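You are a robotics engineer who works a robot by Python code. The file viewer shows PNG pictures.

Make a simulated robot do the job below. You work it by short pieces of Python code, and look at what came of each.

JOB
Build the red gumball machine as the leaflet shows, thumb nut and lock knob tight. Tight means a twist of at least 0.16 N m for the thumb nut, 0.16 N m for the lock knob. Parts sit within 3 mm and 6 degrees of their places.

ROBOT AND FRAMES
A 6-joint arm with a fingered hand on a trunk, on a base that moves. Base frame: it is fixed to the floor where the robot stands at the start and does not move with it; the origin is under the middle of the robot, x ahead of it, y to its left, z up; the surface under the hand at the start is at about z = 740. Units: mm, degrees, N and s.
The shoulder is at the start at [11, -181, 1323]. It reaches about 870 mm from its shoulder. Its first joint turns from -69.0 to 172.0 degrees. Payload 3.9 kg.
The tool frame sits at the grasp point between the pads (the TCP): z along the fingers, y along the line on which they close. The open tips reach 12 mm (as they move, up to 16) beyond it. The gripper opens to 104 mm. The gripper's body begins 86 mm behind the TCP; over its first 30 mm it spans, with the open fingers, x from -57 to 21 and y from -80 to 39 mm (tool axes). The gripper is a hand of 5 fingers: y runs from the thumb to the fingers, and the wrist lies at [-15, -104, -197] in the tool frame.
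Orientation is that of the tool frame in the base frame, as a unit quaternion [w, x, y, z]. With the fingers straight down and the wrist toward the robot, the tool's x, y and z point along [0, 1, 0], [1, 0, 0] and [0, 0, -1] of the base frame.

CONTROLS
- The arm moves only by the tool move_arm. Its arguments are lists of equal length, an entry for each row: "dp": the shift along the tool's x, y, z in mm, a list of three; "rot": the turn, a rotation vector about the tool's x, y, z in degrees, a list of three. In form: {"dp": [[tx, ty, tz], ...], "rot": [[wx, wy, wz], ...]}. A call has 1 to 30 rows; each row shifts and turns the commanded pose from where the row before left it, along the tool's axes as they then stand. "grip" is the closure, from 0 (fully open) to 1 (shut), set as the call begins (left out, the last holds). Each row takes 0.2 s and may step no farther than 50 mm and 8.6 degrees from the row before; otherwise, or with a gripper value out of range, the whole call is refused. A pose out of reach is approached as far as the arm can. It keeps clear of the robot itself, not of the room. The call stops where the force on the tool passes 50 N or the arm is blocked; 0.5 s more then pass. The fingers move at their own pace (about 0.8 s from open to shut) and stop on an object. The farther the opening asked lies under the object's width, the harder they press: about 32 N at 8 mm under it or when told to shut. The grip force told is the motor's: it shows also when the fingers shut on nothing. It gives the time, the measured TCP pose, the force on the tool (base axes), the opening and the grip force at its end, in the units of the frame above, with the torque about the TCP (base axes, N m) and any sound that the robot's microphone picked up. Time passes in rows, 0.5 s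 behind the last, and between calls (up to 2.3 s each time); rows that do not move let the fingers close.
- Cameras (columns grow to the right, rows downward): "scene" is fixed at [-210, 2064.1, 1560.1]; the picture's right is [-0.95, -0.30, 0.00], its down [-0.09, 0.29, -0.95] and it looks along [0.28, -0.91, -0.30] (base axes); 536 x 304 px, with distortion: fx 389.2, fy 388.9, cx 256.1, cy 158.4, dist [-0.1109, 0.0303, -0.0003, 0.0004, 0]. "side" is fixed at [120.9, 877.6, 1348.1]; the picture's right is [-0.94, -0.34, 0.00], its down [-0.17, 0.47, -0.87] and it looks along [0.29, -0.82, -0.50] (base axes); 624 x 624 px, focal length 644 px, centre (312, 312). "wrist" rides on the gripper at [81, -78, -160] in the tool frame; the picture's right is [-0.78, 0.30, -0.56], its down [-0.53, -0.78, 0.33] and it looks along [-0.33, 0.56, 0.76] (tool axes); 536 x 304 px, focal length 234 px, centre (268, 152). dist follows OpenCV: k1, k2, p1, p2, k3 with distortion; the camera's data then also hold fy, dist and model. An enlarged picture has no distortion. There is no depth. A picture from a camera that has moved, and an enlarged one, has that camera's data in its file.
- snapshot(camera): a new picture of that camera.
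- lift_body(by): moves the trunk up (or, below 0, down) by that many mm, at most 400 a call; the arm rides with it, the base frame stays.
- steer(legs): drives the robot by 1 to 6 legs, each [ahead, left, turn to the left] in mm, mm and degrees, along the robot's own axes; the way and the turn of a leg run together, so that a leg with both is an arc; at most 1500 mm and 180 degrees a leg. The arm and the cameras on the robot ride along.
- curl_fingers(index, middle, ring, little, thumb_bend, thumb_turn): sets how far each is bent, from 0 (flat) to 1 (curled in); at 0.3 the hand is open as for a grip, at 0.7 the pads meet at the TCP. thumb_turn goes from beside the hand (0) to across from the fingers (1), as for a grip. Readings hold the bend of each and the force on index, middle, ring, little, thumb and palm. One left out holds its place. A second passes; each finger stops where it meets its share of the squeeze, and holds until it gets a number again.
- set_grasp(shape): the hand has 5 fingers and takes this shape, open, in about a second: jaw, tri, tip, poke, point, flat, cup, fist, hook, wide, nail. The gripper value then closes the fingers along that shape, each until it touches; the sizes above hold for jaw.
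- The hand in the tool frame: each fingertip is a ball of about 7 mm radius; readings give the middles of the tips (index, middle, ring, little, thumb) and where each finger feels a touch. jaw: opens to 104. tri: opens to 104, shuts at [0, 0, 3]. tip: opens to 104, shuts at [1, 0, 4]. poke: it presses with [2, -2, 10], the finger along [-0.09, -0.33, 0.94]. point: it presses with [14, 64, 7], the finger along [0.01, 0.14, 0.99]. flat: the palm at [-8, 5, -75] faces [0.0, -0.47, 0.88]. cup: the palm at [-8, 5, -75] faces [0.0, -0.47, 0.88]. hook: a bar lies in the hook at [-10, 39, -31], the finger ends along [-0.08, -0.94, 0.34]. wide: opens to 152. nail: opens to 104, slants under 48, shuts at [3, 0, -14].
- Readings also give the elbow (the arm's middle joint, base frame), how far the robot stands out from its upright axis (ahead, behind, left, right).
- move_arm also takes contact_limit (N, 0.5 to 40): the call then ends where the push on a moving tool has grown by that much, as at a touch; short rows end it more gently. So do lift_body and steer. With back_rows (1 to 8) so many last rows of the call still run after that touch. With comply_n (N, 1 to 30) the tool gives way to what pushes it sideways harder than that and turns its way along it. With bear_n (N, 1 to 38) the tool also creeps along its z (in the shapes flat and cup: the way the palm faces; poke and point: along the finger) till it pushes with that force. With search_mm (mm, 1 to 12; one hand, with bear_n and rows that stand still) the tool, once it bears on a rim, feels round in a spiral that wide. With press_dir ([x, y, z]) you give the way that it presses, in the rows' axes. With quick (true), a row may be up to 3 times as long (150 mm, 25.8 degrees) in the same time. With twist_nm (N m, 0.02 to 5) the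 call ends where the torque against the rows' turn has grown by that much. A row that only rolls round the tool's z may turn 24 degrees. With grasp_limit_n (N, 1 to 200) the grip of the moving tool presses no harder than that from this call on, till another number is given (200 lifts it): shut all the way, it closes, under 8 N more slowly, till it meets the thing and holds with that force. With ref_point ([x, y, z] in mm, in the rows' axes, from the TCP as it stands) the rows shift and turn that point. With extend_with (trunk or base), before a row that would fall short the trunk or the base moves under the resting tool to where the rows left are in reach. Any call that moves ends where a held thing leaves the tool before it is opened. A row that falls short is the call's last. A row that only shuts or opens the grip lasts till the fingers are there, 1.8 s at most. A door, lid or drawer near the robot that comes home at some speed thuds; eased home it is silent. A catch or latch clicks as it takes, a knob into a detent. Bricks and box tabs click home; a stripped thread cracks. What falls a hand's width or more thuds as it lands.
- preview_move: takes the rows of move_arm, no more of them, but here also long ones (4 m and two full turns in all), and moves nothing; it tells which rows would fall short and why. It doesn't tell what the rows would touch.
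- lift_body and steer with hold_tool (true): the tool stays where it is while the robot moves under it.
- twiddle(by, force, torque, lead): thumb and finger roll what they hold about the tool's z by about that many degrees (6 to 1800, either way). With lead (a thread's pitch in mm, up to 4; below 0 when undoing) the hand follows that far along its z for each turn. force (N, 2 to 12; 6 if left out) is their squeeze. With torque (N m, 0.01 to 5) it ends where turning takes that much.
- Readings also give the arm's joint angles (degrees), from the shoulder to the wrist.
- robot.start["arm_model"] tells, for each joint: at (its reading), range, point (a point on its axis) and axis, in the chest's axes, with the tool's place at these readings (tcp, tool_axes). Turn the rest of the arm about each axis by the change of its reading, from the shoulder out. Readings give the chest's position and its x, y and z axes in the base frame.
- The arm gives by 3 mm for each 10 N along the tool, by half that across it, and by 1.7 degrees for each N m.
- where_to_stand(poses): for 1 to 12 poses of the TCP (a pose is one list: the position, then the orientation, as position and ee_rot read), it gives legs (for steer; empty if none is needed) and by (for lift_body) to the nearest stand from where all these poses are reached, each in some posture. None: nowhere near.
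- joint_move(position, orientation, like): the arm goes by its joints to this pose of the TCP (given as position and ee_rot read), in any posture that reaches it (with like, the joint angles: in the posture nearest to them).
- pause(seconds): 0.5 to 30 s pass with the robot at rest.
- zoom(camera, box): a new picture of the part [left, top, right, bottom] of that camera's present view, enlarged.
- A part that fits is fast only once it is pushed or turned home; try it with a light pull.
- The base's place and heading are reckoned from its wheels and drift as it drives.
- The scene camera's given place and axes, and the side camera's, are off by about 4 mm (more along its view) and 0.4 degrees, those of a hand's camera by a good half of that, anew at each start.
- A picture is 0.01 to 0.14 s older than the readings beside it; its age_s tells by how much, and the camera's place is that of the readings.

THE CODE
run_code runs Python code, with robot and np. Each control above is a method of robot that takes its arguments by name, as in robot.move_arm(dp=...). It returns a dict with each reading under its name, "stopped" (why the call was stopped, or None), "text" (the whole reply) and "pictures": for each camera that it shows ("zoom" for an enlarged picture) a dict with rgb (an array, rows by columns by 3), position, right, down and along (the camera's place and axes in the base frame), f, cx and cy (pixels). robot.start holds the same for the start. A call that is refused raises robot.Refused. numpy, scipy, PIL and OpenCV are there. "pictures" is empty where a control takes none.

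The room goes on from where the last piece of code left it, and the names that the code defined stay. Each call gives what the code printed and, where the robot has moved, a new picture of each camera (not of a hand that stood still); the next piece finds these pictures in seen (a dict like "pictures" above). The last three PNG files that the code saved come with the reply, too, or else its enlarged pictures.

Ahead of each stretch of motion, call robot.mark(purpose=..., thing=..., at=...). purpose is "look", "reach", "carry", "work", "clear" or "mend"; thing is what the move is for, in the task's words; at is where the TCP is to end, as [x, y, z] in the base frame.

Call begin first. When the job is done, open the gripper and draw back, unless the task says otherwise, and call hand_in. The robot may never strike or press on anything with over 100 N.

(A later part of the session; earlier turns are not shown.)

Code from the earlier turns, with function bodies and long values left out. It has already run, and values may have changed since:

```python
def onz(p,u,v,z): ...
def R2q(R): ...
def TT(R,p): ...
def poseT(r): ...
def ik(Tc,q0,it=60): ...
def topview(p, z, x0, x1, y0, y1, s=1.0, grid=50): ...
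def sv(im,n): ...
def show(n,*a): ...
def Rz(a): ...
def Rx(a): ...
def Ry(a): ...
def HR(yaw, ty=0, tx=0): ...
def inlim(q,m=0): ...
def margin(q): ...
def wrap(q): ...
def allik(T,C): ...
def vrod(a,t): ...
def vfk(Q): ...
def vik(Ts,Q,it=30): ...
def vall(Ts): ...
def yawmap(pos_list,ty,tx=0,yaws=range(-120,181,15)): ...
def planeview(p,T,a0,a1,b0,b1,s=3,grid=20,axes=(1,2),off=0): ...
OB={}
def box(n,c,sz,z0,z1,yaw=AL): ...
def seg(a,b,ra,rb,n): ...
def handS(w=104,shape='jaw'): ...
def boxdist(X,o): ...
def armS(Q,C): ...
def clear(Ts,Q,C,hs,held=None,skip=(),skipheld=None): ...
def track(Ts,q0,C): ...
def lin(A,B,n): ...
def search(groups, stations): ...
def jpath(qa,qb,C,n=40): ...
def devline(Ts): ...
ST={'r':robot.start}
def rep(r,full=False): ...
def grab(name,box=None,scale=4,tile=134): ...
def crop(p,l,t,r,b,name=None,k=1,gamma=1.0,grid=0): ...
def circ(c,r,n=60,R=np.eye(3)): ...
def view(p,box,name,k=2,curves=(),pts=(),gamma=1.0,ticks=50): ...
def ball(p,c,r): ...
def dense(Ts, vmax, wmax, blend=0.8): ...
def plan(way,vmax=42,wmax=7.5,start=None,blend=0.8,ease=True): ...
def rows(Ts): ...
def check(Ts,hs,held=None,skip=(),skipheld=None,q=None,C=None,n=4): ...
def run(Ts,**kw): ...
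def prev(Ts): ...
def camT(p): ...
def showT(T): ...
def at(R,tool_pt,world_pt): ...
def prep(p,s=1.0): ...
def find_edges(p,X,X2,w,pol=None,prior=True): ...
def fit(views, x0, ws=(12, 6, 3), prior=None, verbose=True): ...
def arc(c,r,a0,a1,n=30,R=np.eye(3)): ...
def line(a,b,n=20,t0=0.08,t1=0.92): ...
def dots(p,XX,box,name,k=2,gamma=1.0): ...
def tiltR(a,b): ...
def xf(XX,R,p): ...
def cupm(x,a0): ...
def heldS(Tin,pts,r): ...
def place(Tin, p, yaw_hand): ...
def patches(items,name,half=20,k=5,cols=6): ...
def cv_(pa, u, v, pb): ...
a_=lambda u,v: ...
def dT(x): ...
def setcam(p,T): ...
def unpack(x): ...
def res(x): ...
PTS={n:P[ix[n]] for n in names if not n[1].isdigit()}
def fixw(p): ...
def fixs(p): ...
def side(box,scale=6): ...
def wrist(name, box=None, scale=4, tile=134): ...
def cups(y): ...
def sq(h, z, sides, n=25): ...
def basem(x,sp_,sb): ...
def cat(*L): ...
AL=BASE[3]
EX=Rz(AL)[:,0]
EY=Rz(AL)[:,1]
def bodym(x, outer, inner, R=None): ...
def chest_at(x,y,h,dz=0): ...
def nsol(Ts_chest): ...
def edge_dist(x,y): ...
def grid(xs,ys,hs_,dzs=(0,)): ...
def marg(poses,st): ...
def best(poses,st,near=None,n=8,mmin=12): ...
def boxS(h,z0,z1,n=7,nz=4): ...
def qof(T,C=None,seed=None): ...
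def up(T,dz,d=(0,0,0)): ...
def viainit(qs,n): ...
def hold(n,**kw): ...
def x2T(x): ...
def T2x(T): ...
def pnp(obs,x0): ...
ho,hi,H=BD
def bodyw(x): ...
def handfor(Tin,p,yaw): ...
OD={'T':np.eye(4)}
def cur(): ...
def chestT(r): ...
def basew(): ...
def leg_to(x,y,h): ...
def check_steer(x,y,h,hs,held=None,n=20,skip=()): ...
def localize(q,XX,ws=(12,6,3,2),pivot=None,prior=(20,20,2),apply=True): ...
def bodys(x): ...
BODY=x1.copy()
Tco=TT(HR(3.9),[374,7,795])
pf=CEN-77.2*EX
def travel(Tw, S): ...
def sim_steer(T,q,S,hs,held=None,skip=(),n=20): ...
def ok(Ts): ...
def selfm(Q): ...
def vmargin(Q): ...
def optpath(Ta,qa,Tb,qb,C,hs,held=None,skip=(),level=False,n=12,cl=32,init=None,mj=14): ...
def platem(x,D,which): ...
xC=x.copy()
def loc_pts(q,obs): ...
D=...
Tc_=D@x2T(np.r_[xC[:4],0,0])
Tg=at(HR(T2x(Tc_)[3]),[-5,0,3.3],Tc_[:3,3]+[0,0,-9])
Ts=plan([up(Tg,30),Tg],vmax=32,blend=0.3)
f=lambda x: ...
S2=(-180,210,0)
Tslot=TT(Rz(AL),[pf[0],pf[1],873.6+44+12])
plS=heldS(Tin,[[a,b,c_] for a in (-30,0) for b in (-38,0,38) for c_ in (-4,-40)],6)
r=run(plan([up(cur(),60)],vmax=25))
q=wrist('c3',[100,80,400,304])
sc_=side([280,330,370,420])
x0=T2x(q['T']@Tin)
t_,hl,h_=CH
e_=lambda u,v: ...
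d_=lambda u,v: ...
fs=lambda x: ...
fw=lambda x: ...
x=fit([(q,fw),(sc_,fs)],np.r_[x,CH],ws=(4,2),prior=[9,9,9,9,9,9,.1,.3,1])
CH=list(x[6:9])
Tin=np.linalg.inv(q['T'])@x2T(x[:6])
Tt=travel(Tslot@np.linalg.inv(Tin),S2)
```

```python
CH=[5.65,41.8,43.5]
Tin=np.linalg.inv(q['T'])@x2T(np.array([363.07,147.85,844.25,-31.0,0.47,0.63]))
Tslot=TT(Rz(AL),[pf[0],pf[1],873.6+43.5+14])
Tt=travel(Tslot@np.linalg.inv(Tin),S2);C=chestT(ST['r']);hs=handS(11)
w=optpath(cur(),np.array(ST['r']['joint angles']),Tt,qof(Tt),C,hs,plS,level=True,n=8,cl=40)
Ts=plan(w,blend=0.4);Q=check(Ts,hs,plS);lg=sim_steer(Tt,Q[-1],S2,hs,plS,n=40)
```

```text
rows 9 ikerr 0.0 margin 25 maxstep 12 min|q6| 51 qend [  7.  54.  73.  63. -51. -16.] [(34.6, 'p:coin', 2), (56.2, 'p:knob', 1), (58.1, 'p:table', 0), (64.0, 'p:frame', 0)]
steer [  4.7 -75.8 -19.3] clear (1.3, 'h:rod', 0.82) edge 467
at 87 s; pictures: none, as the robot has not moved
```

```python
Tpre=up(Tslot,20,-55*EX)@np.linalg.inv(Tin)
Tt=travel(Tpre,S2)
w=optpath(cur(),np.array(ST['r']['joint angles']),Tt,qof(Tt),C,hs,plS,level=True,n=8,cl=40)
Ts=plan(w,blend=0.4);Q=check(Ts,hs,plS);lg=sim_steer(Tt,Q[-1],S2,hs,plS,n=40)
```

```text
rows 9 ikerr 0.0 margin 25 maxstep 15 min|q6| 30 qend [-23.  76.  90.  75. -30.   2.] [(34.9, 'p:coin', 2), (56.5, 'p:knob', 0), (58.1, 'p:table', 0), (64.0, 'p:frame', 0)]
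steer [  4.7 -75.8 -19.3] clear (31.5, 'p:wallF', 0.67) edge 467
at 87 s; pictures: none, as the robot has not moved
```

```python
Tpre=up(Tslot,25,-40*EX+25*EY)@np.linalg.inv(Tin)
Tt=travel(Tpre,S2)
w=optpath(cur(),np.array(ST['r']['joint angles']),Tt,qof(Tt),C,hs,plS,level=True,n=8,cl=40)
Ts=plan(w,blend=0.4);Q=check(Ts,hs,plS);lg=sim_steer(Tt,Q[-1],S2,hs,plS,n=40)
def bodytop(x,sides):
    return xf(cat(*[sq(hh,0,[s_]) for hh,s_ in sides]),Rz(x[3]),x[:3])
if ok(Ts):
    r=run(Ts);r=rep(robot.steer(legs=[check_steer(*S2,hs,plS)]))
    q=wrist('c4')
    XX=xf(cat(*[sq(hh,0,[(s_,(-70,70)) for s_ in 'FLR']) for hh in (ho,hi)],sq(ho,-H,[('B',(-79,79)),('R',(-79,79))])),Rz(BODY[3]),BODY[:3])
    dots(q,XX[0],[300,100,1500,1216],'a.png',1)
```

```text
rows 8 ikerr 0.0 margin 25 maxstep 15 min|q6| 37 qend [-16.  70.  92.  66. -37.   5.] [(35.6, 'p:coin', 2), (56.5, 'p:knob', 0), (58.1, 'p:table', 0), (64.0, 'p:frame', 0)]
steer [  4.7 -75.8 -19.3] clear (36.5, 'p:wallF', 0.77) edge 467
t88.7 stop: None pos [369.9, -106.5, 950.2] F [-1.4, -0.2, -0.6] M [-0.01, 0.0, 0.02] w 5.5 ff 13.9 q [-16.7, 69.8, 0.0, 93.0, 63.8, -36.9, 7.4] base [-197.2, 285.7, 19.5]
  err [-2.4  1.6 -1.5] [-0.15, -0.2, -0.19]
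steer [  4.7 -75.8 -19.3] clear (35.2, 'p:wallF', np.float64(0.63)) edge 467
t90.5 stop: None pos [224.9, -349.1, 949.4] F [0.2, 0.1, -2.4] M [0.03, -0.03, 0.0] w 5.5 ff 14.4 q [-16.6, 69.6, 0.0, 92.9, 63.6, -37.0, 7.5] base [-181.2, 209.2, -0.2]
at 91 s; pictures: scene, wrist, side, a.png
```

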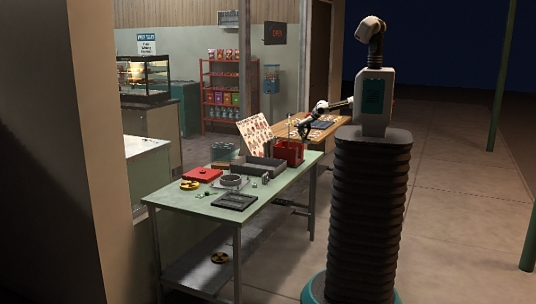

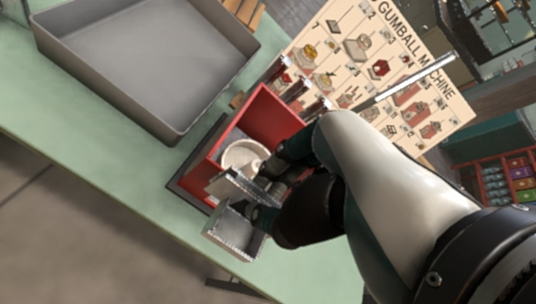

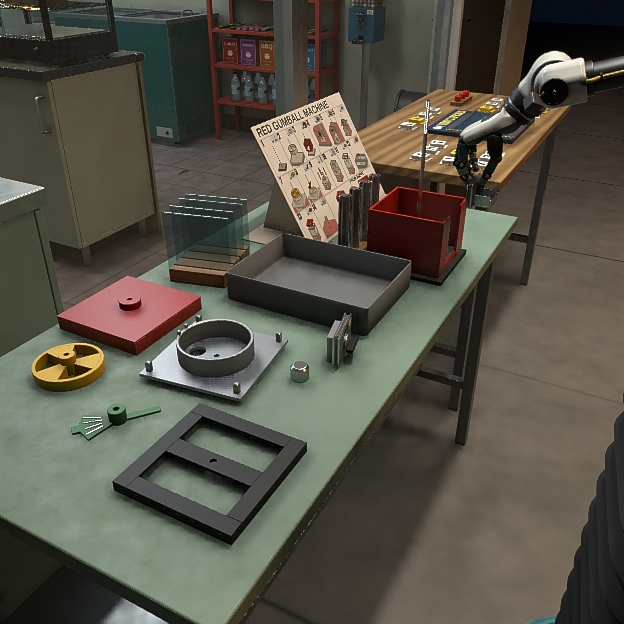

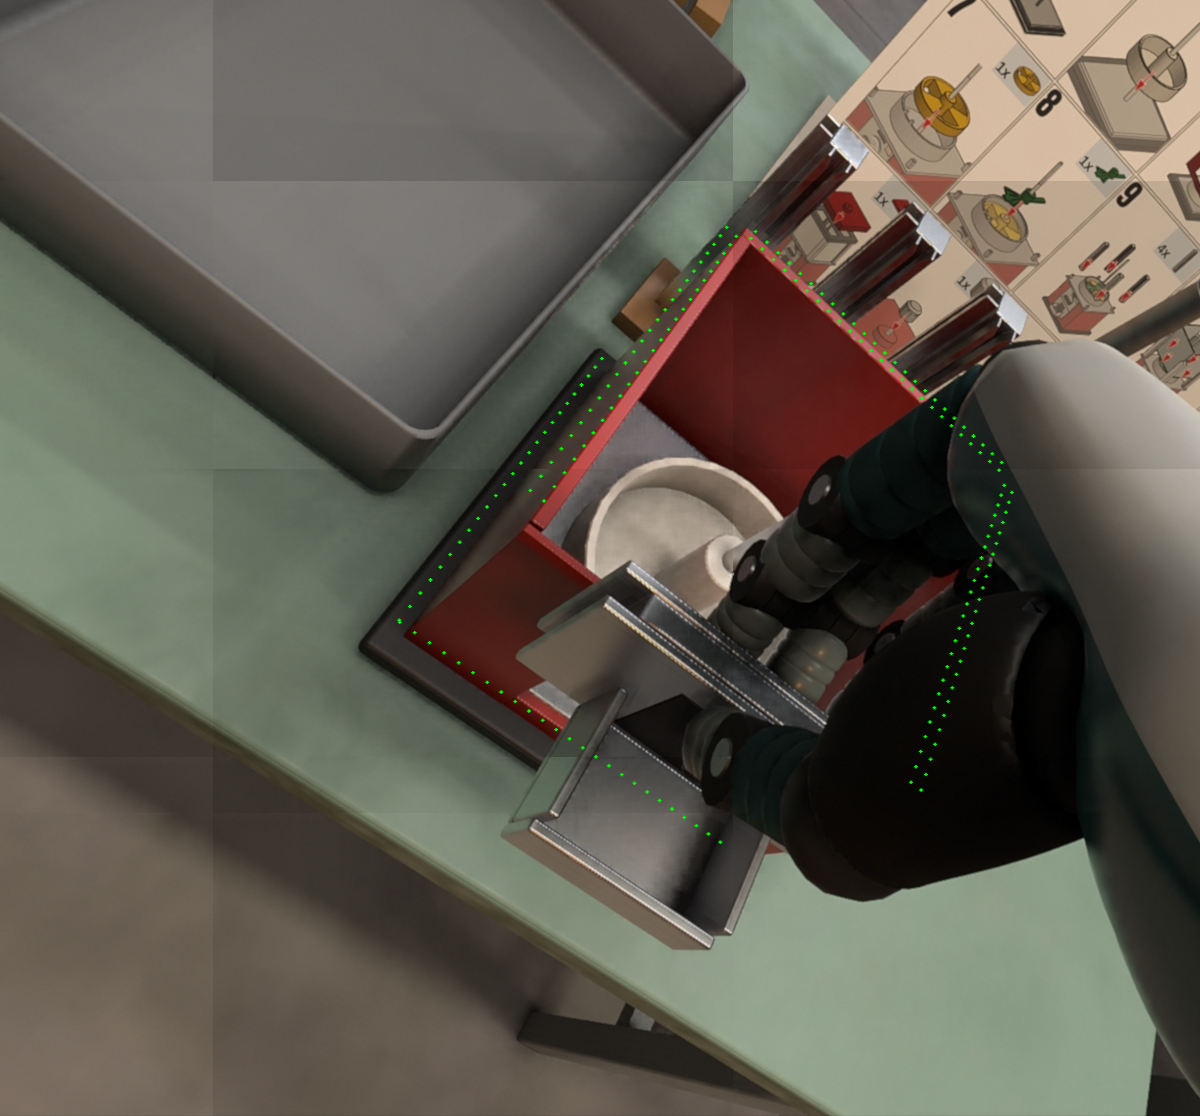

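```python
MC=np.array([336.25,-395.9,0]);ZB=873.6
def Mw(a,b,z): return MC+a*EX+b*EY+[0,0,z]
def mxf(XX): return xf(XX,Rz(AL),MC)
D=loc_pts(q,[(Mw(ho,ho,ZB),(1049,329)),(Mw(-ho,ho,ZB),(825,625)),(Mw(-ho,ho,ZB-118),(704,733))])
LMB=mxf(cat(sq(ho,ZB,[('L',(-70,70)),('B',(-10,70))]),sq(hi,ZB,[('L',(-70,70)),('B',(-10,70))]),sq(ho,ZB-118,[('F',(30,75))]),sq(89.2,755.3,[('L',(-80,80))]),line([-ho,ho,ZB],[-ho,ho,ZB-118])))
localize(q,LMB,ws=(4,2));dots(q,LMB[0],[600,280,1300,900],'a.png',1.6)
sc_=side([440,160,520,240]);x0=T2x(q['T']@Tin)
def wire(x,D):
    t,hl,h=D;P=lambda a,b,c_:x2T(x)[:3,:3]@[a,b,c_]+x[:3];out=[]
    for a in (-t,t): out.append(np.array([P(a,hl,0),P(a,-hl,0),P(a,-hl,-h),P(a,hl,-h),P(a,hl,0)]))
    return out
view(sc_,[60,100,400,400],'b.png',3,wire(x0,CH),gamma=0.7)
```

```text
loc 1.03 [1.9 4.5] res [[-0.2, 0.0], [1.2, -0.3], [-1.0, 0.3]]
fit [-0.3, 0.0, 0.42] sd [0.07, 0.05, 0.04] n 167 med 0.34 inl 0.96
at 91 s; pictures: a.png, b.png
```

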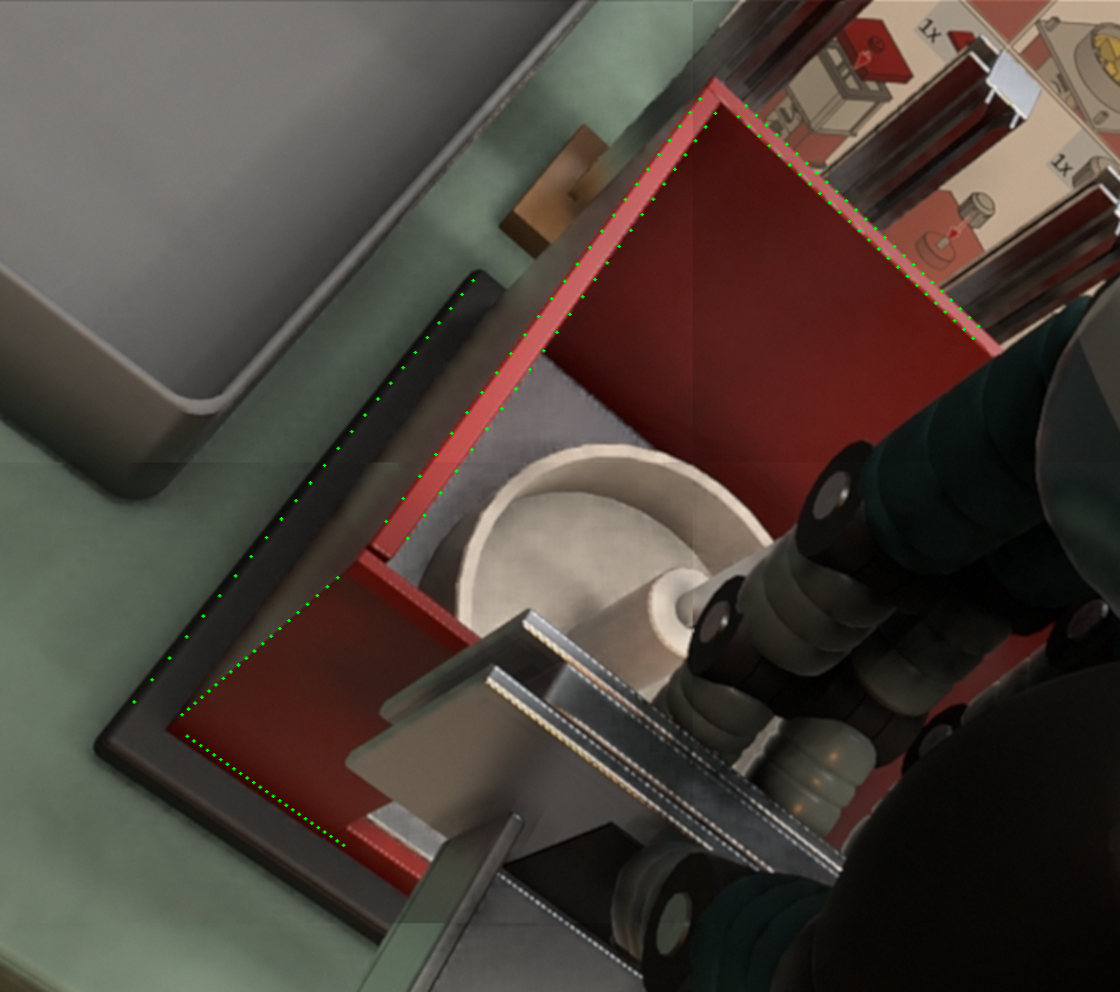

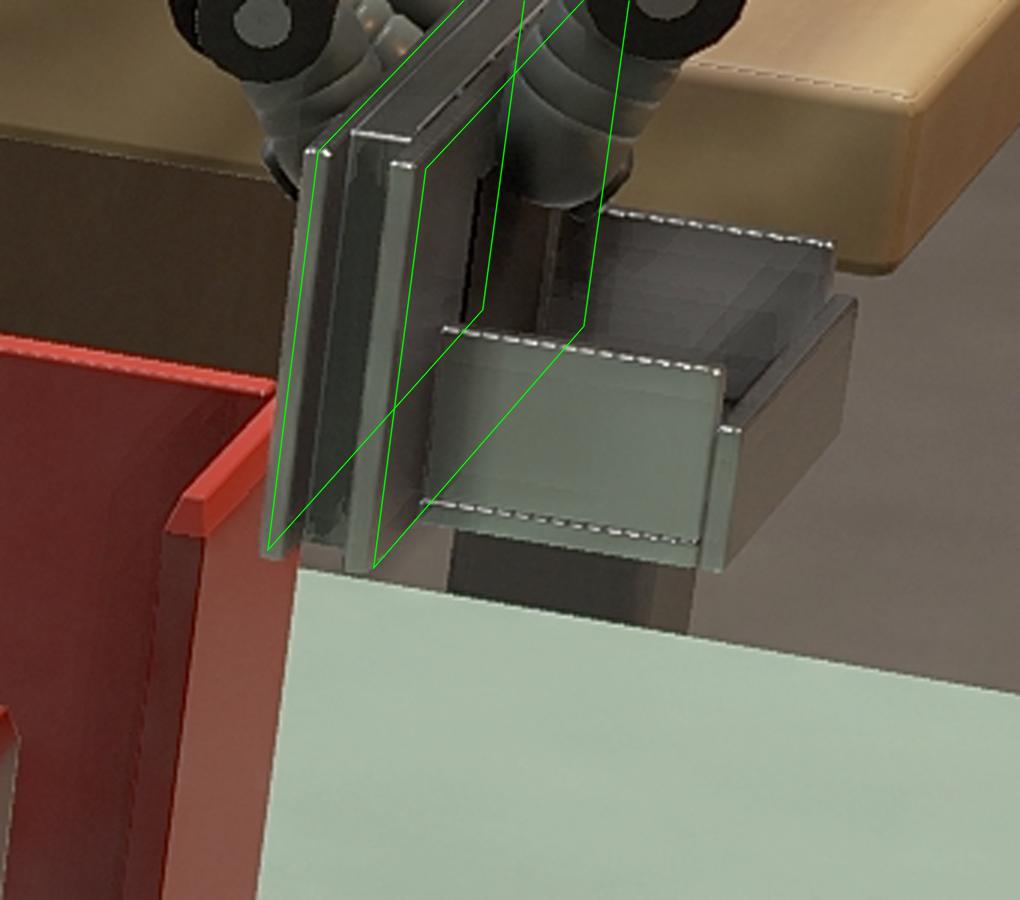

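```python
Tslot=TT(Rz(AL),Mw(-77.2,0,ZB+43.5+4))
Ts=plan([up(Tslot,10)@np.linalg.inv(Tin),Tslot@np.linalg.inv(Tin)],vmax=22,blend=0.5);check(Ts,hs,plS,skipheld=('wallF',))
if ok(Ts):
    r=run(Ts)
    q=wrist('c5',[100,40,400,304]);sc_=side([425,160,505,240]);x0=T2x(q['T']@Tin);print(x0)
    walls=[np.array([Mw(a,b*79.6,ZB-3),Mw(a,b*35,ZB-3),Mw(a,b*35,ZB-103)]) for a in (-79.6,-74.8) for b in (-1,1)]
    view(sc_,[60,40,400,400],'b.png',3,wire(x0,CH)+walls,gamma=0.7);view(q,[300,350,850,950],'a.png',2,wire(x0,CH)+walls,gamma=0.8)
```

```text
rows 4 ikerr 0.0 margin 50 maxstep 9 min|q6| 38 qend [  8.  53.  72.  62. -51. -16.] [(27.5, 'h:rod', 4), (31.0, 'p:wallR', 4), (32.0, 'p:wallL', 4), (34.0, 'h:wallF', 4)]
t91.8 stop: None pos [261.7, -381.3, 917.2] F [0.7, -0.3, -1.4] M [0.01, -0.02, -0.01] w 5.4 ff 14.4 q [7.2, 53.0, 0.0, 73.0, 61.5, -50.2, -15.5] base [-181.2, 209.2, -0.1]
  err [0.5 0.4 0.3] [-0.18, -0.02, 0.15]
[ 260.3 -384.8  921.4   -7.8   -0.2   -0. ]
at 92 s; pictures: scene, wrist, side, b.png, a.png
```

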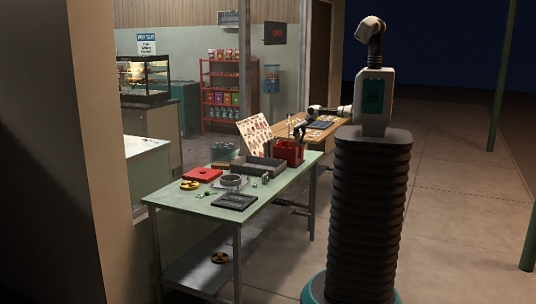

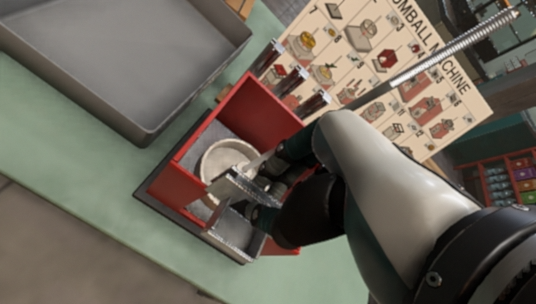

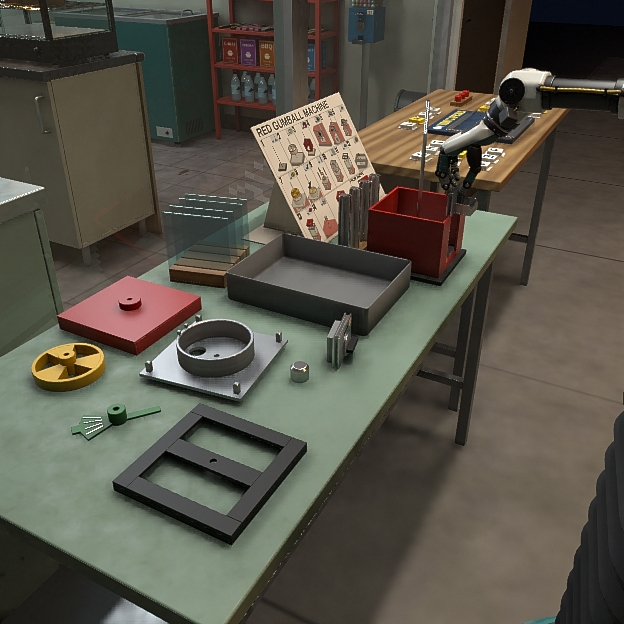

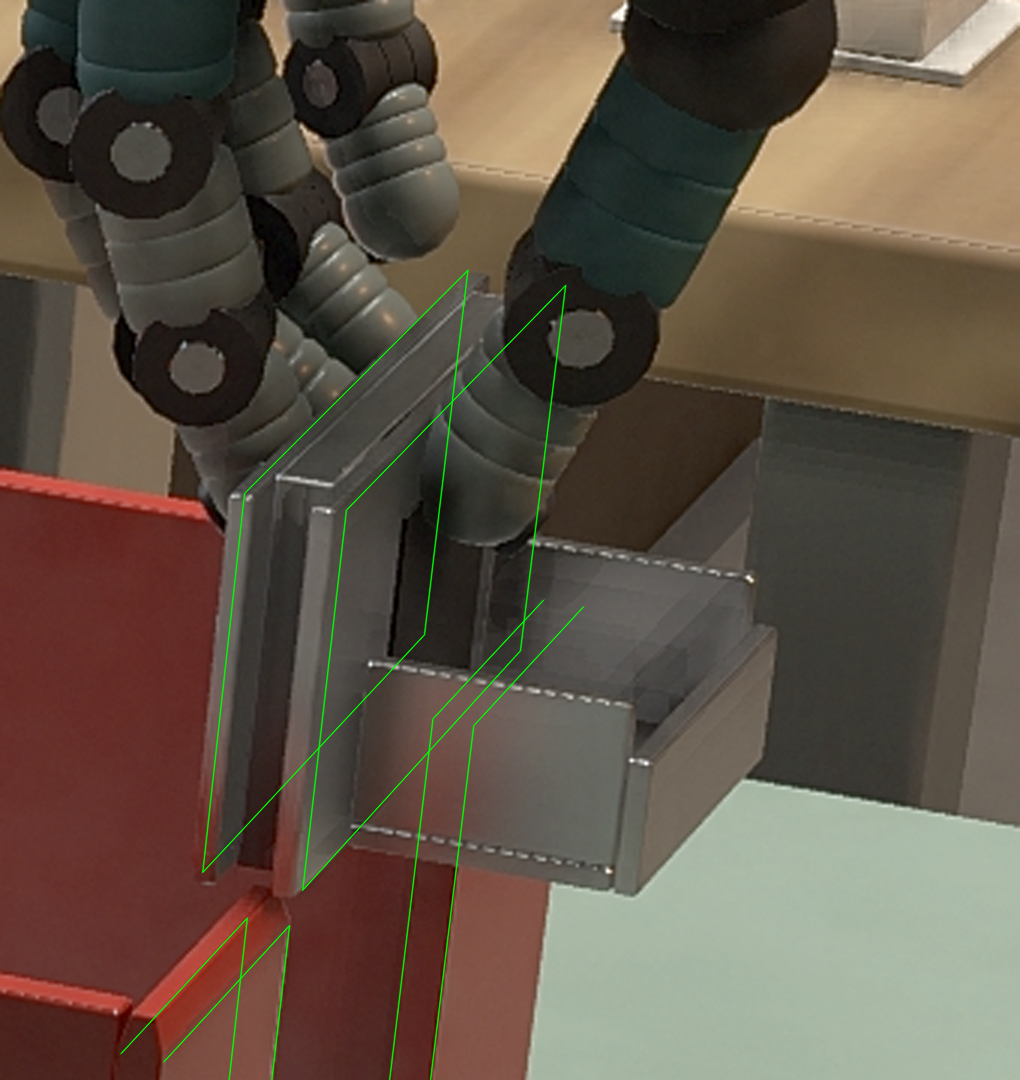

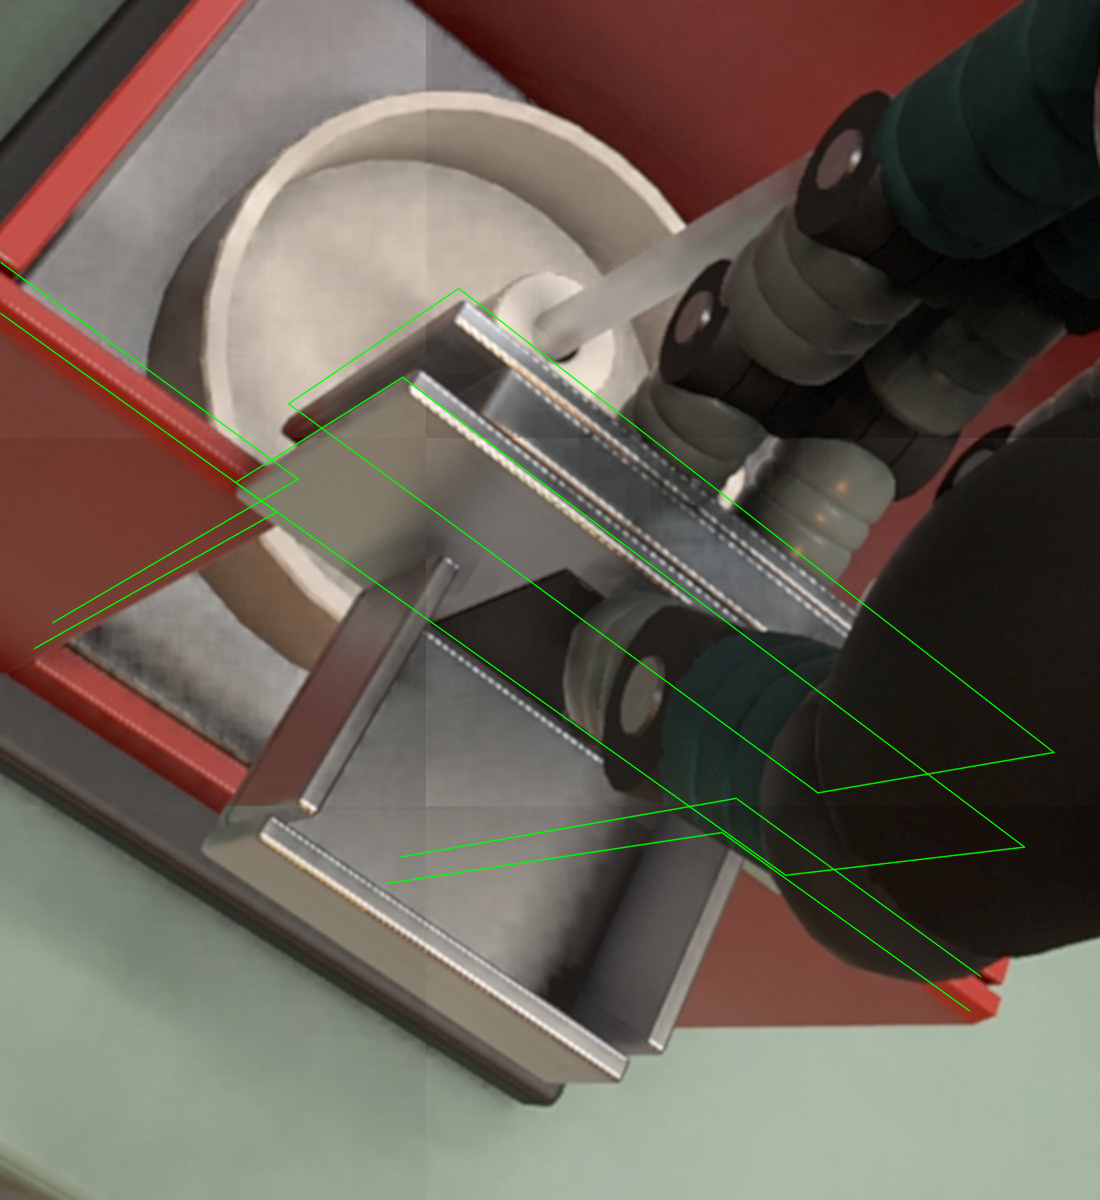

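```python
LMB2=mxf(cat(sq(ho,ZB,[('L',(-70,70)),('B',(10,70))]),sq(hi,ZB,[('L',(-70,70)),('B',(10,70))]),sq(ho,ZB-118,[('F',(40,75))]),line([-ho,ho,ZB],[-ho,ho,ZB-118]),line([-ho,-ho,ZB-3],[-ho,-ho,ZB-45],10)))
localize(q,LMB2,ws=(8,4,2))
e_=lambda u,v:(u/3+60,v/3+40);d_=lambda u,v:(u/2+300,v/2+350);t_,hl,h_=CH
x=pnp([(sc_,[-t_,hl,0],e_(335,510)),(sc_,[-t_,hl,-h_],e_(297,897)),(sc_,[t_,hl,0],e_(231,493)),(sc_,[t_,hl,-h_],e_(196,881)),(sc_,[t_,-hl,0],e_(472,272)),(q,[-t_,hl,0],d_(407,391)),(q,[t_,hl,0],d_(468,300)),(q,[-t_,hl,-h_],d_(238,497))],x0)
def mrel(X): return np.round(Rz(AL).T@(np.array(X)[:3]-MC),1)
for b_ in (-1,1): print(mrel(x2T(x)@[0,b_*38,-h_,1]))
view(sc_,[60,40,400,400],'b.png',3,wire(x,CH)+walls,gamma=0.7);view(q,[300,350,850,950],'a.png',2,wire(x,CH)+walls,gamma=0.8)
```

```text
fit [-1.91, -0.05, 0.1] sd [0.04, 0.03, 0.03] n 119 med 0.20 inl 0.88
pnp [260.84, -385.79, 920.63, -9.1, -0.14, 0.93] 1.8
[-77.5 -38.6 877.3]
[-76.   37.4 876.9]
at 92 s; pictures: b.png, a.png
```

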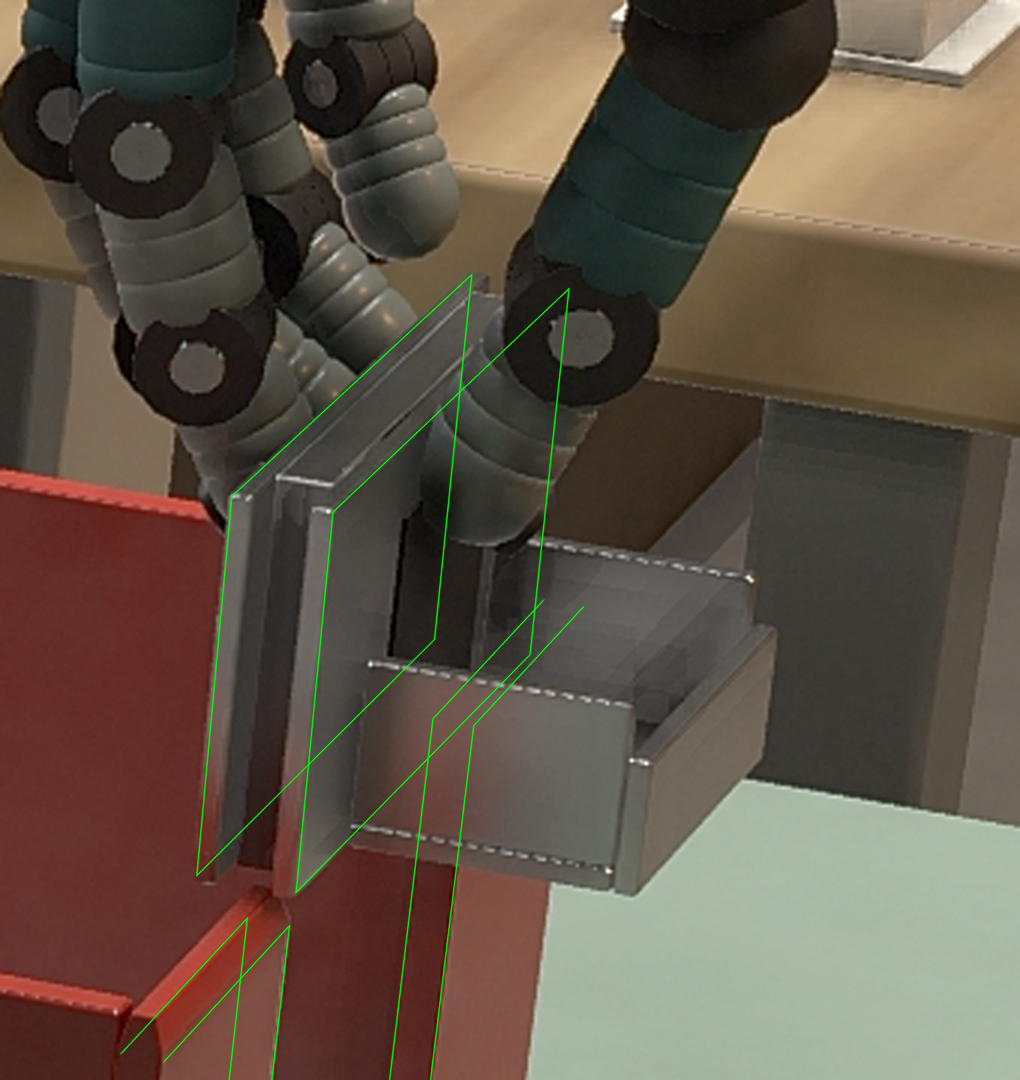

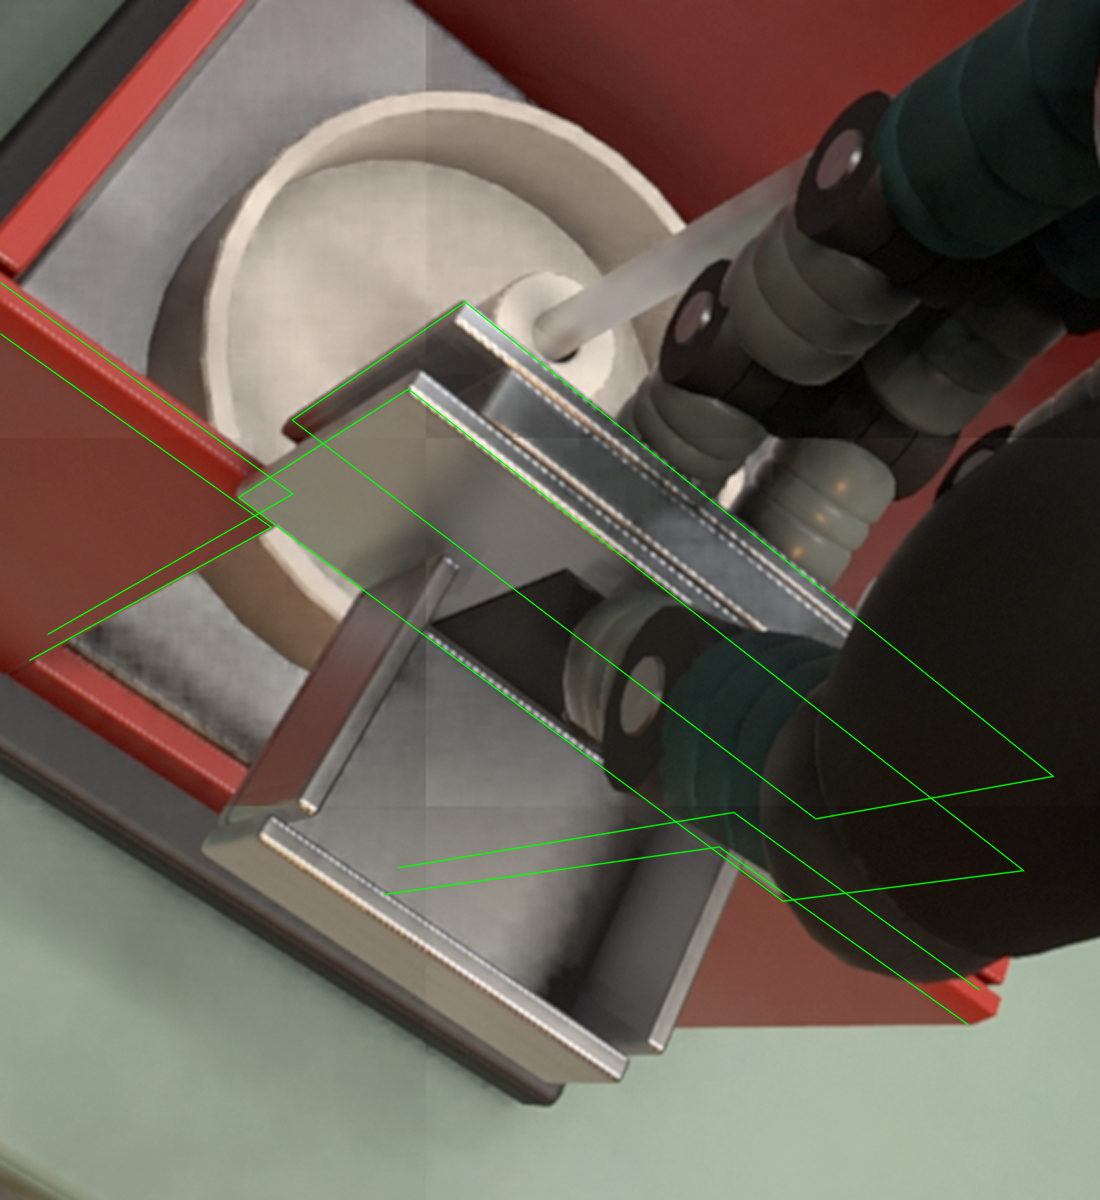

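```python
Tin=np.linalg.inv(q['T'])@x2T(x)
P_=lambda z:TT(Rz(AL),Mw(-77.2,0,z))@np.linalg.inv(Tin)
Ts=plan([P_(ZB+43.5+1.5)],vmax=1.5,wmax=0.7);Ts+=plan([P_(ZB+43.5-24)],vmax=4,start=Ts[-1],ease=False)[1:]
r=run(Ts,contact_limit=5);print(r['finger forces'])
sc_=side([425,170,505,250]);x0=T2x(cur()@Tin);print(x0,mrel(x0))
view(sc_,[60,40,400,400],'b.png',3,wire(x0,CH),gamma=0.7)
```

```text
t94.4 stop: None pos [260.2, -381.5, 892.6] F [0.5, 0.3, -0.9] M [0.02, -0.02, 0.01] w 5.4 ff 13.8 q [8.7, 50.4, 0.0, 68.1, 63.3, -47.9, -21.9] base [-181.2, 209.2, -0.2]
  err [ 0.2 -0.7  2.4] [0.16, -0.05, -0.13]
[8.5, 3.0, 2.4, 0.0, 13.9, 0.0]
[ 259.9 -385.9  895.5   -8.1    0.2   -0.1] [-77.   -0.7 895.5]
at 94 s; pictures: scene, wrist, side, b.png
```

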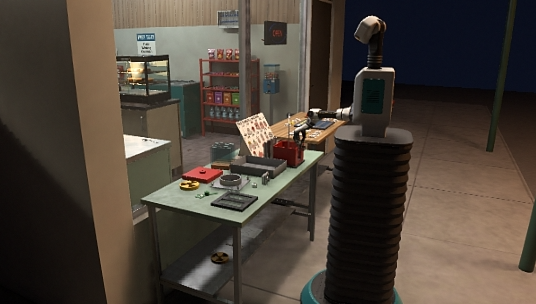

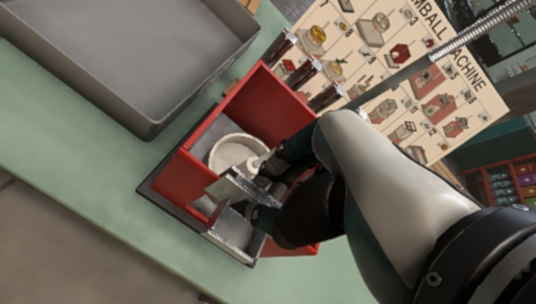

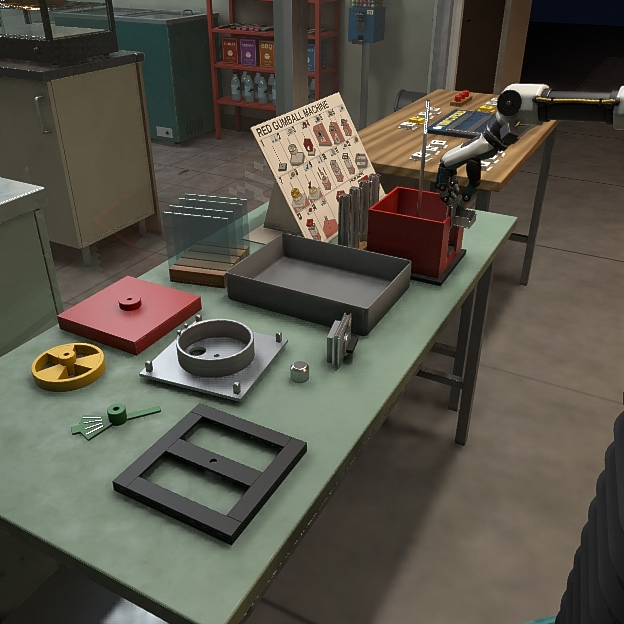

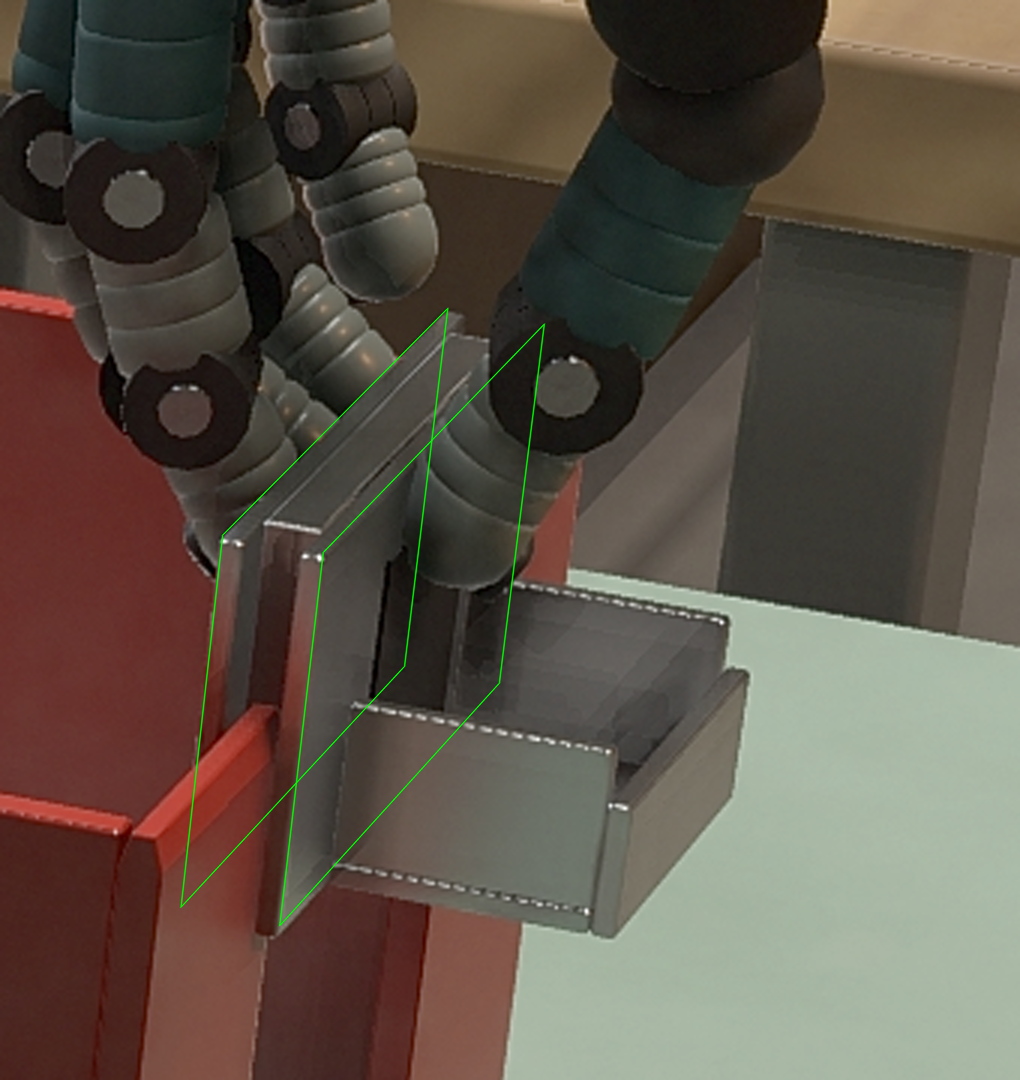

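```python
Ts=plan([P_(809)],vmax=5,ease=False)
r=run(Ts,contact_limit=6);print(r['finger forces'])
sc_=side([415,190,495,290]);x0=T2x(cur()@Tin);print(x0,mrel(x0))
view(sc_,[0,0,480,600],'b.png',2,wire(x0,CH),gamma=0.7)
```

```text
t98.7 stop: stopped in row 18: the force on the tool changed by as much as was asked; the commanded pose now lies on the row's line, as far along as the tool got pos [261.1, -381.3, 811.2] F [-0.4, 0.2, 0.7] M [-0.01, 0.02, -0.02] w 6.2 ff 13.6 q [20.8, 41.4, 0.0, 44.4, 65.4, -43.3, -42.3] base [-181.2, 209.2, -0.1]
time_s: 98.7
position: [261.1, -381.3, 811.2]
ee_rot: [0.01, 0.712, 0.702, 0.009]
force: [-0.4, 0.2, 0.7]
moment: [-0.01, 0.02, -0.02]
width: 6.2
finger_force: 13.6
shape: jaw
bend: [0.69, 0.7, 0.7, 0.71, 0.65, 1.0]
finger forces: [8.9, 2.2, 2.5, 0.0, 13.8, 0.1]
fingertips: [[6.1, 8.9, 4.0], [-10.3, 7.7, 2.5], [-27.0, 4.4, -0.4], [-42.5, 4.9, -12.3], [-0.2, -13.0, 2.4]]
touch: [[7.5, 4.5, 3.8], [-10.5, 2.2, 3.3], [-25.3, 0.3, 1.1], -, [0.1, -8.4, 3.4]]
joint angles: [20.8, 41.4, 0.0, 44.4, 65.4, -43.3, -42.3]
elbow: [-56.2, -190.1, 1128.4]
joints allow a turn about the tool's z of: [100.0, 0.0]
trunk travel left (down, up): [-454.0, 3.0]
robot x, y, heading: [-181.2, 209.2, -0.1]
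stands out: [492.0, 300.0, 284.0, 653.0]
chest position: [-211.6, 207.6, 1353.4]
chest axes: [[1.0, -0.0026, -0.0003], [0.0026, 1.0, 0.0017], [0.0003, -0.0017, 1.0]]
stopped in row 18: the force on the tool changed by as much as was asked; the commanded pose now lies on the row's line, as far along as the tool got
  err [ 0.4 -0.7  5.5] [0.2, 0.01, -0.16]
[8.9, 2.2, 2.5, 0.0, 13.8, 0.1]
[ 260.2 -385.9  814.4   -8.1    0.2    0. ] [-76.7  -0.6 814.4]
at 99 s; pictures: scene, wrist, side, b.png
```

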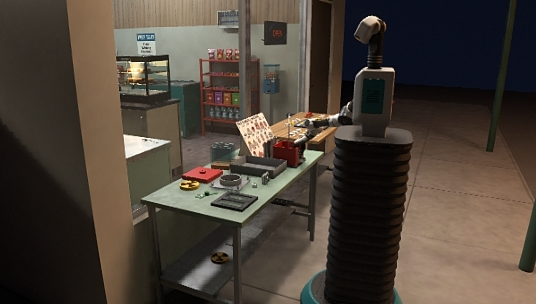

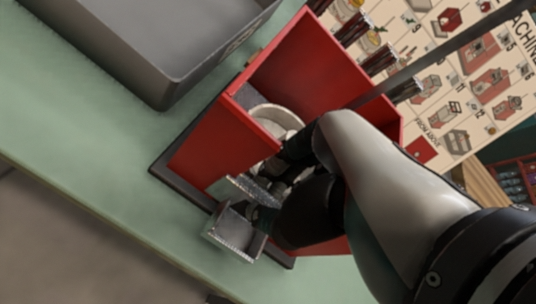

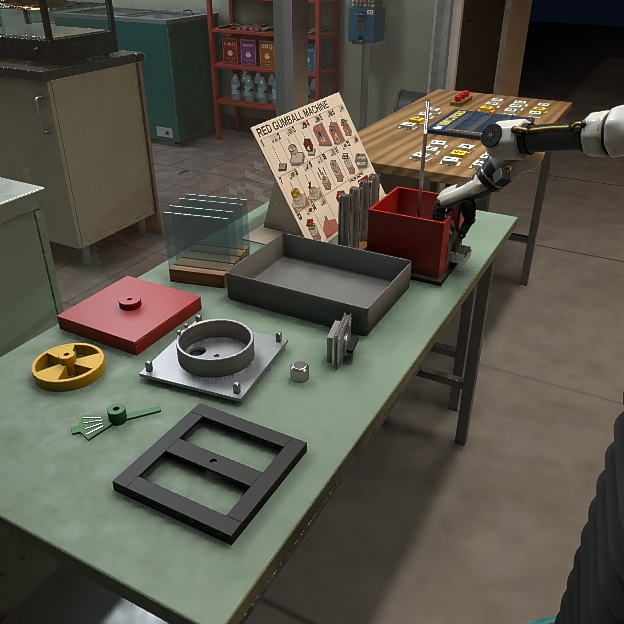

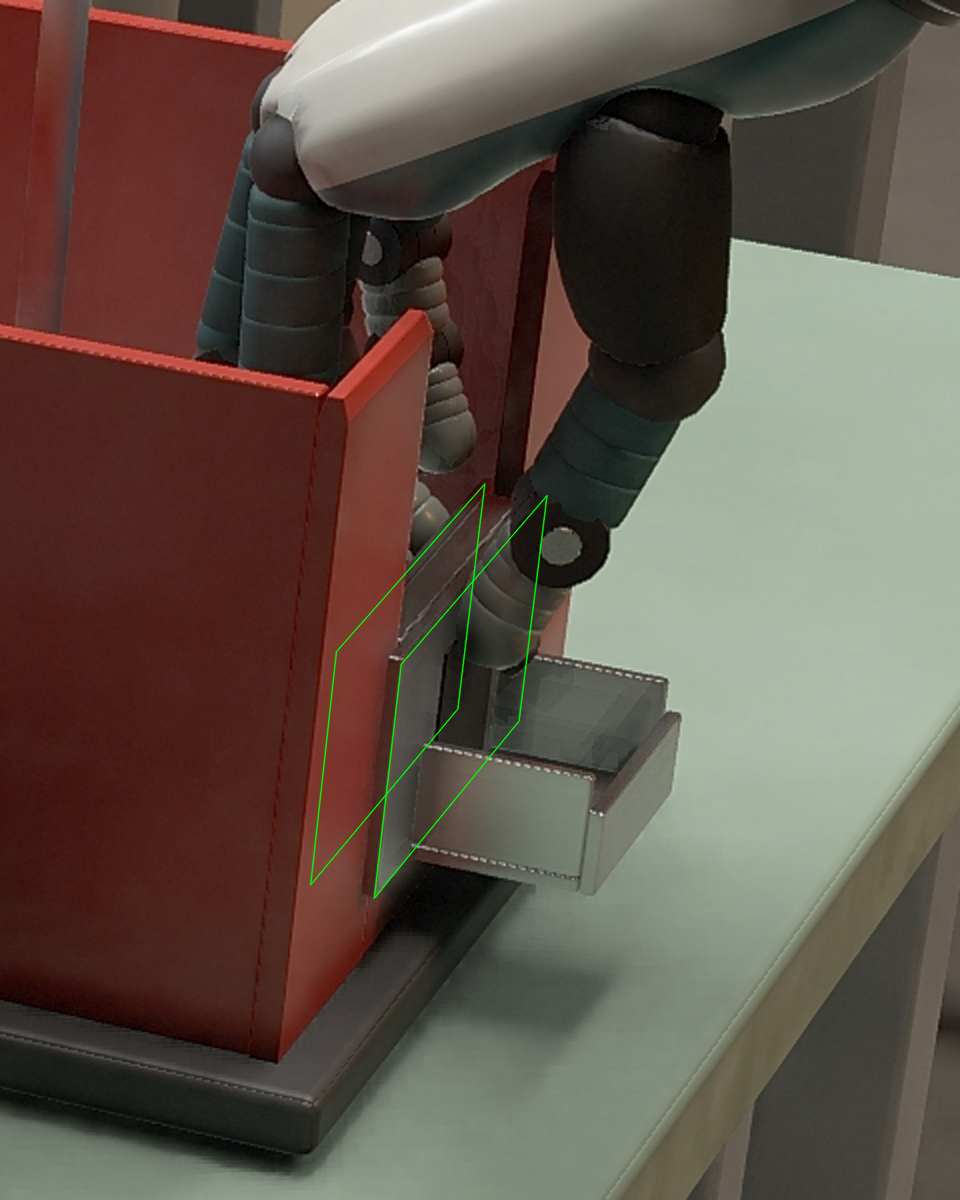

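```python
robot.mark(purpose='clear',thing='chute plate',at=(cur()[:3,3]+[0,0,90]).tolist())
hs=handS(32);C=chestT(ST['r'])
T1=up(cur(),88);Tpre=up(Tco,85)
w=optpath(T1,qof(T1),Tpre,qof(Tpre),C,hs,n=10,cl=35)
Ts=plan([T1]+w,blend=0.45);Q=check(Ts,hs,skip=('wallF',))
if ok(Ts):
    r=hold(1,grip=0.68)
    robot.mark(purpose='reach',thing='coin plate',at=Tco[:3,3].tolist())
    r=run(plan([T1]+w,blend=0.45))
    q=wrist('d1');crop(q,400,400,1300,1216,'a.png',1.3,gamma=0.8)
    sc_=side([305,300,385,380]);crop(sc_,0,0,480,480,'b.png',2,gamma=0.8)
```

```text
rows 13 ikerr 0.0 margin 18 maxstep 12 min|q6| 43 qend [ 20.  -3.  82.  -0. -64.  -4.] [(5.2, 'h:cup', 0), (24.4, 'h:rod', 0), (27.9, 'h:wallR', 0), (32.1, 'h:wallL', 4)]
t100.1 stop: None pos [259.7, -381.3, 809.5] F [0.1, 0.2, -0.1] M [-0.01, -0.03, -0.03] w 34.0 ff 0.1 q [20.6, 41.5, 0.0, 44.4, 65.6, -43.3, -42.6] base [-181.2, 209.2, -0.2]
t103.2 stop: None pos [373.2, 8.1, 882.0] F [-0.7, 0.4, 0.5] M [0.01, 0.0, -0.02] w 34.0 ff 0.0 q [19.3, -3.2, 0.0, 82.3, -1.1, -64.5, -3.6] base [-181.2, 209.2, -0.2]
  err [-0.   3.   1.8] [-0.2, -0.14, 0.08]
at 103 s; pictures: scene, wrist, side, a.png, b.png
```

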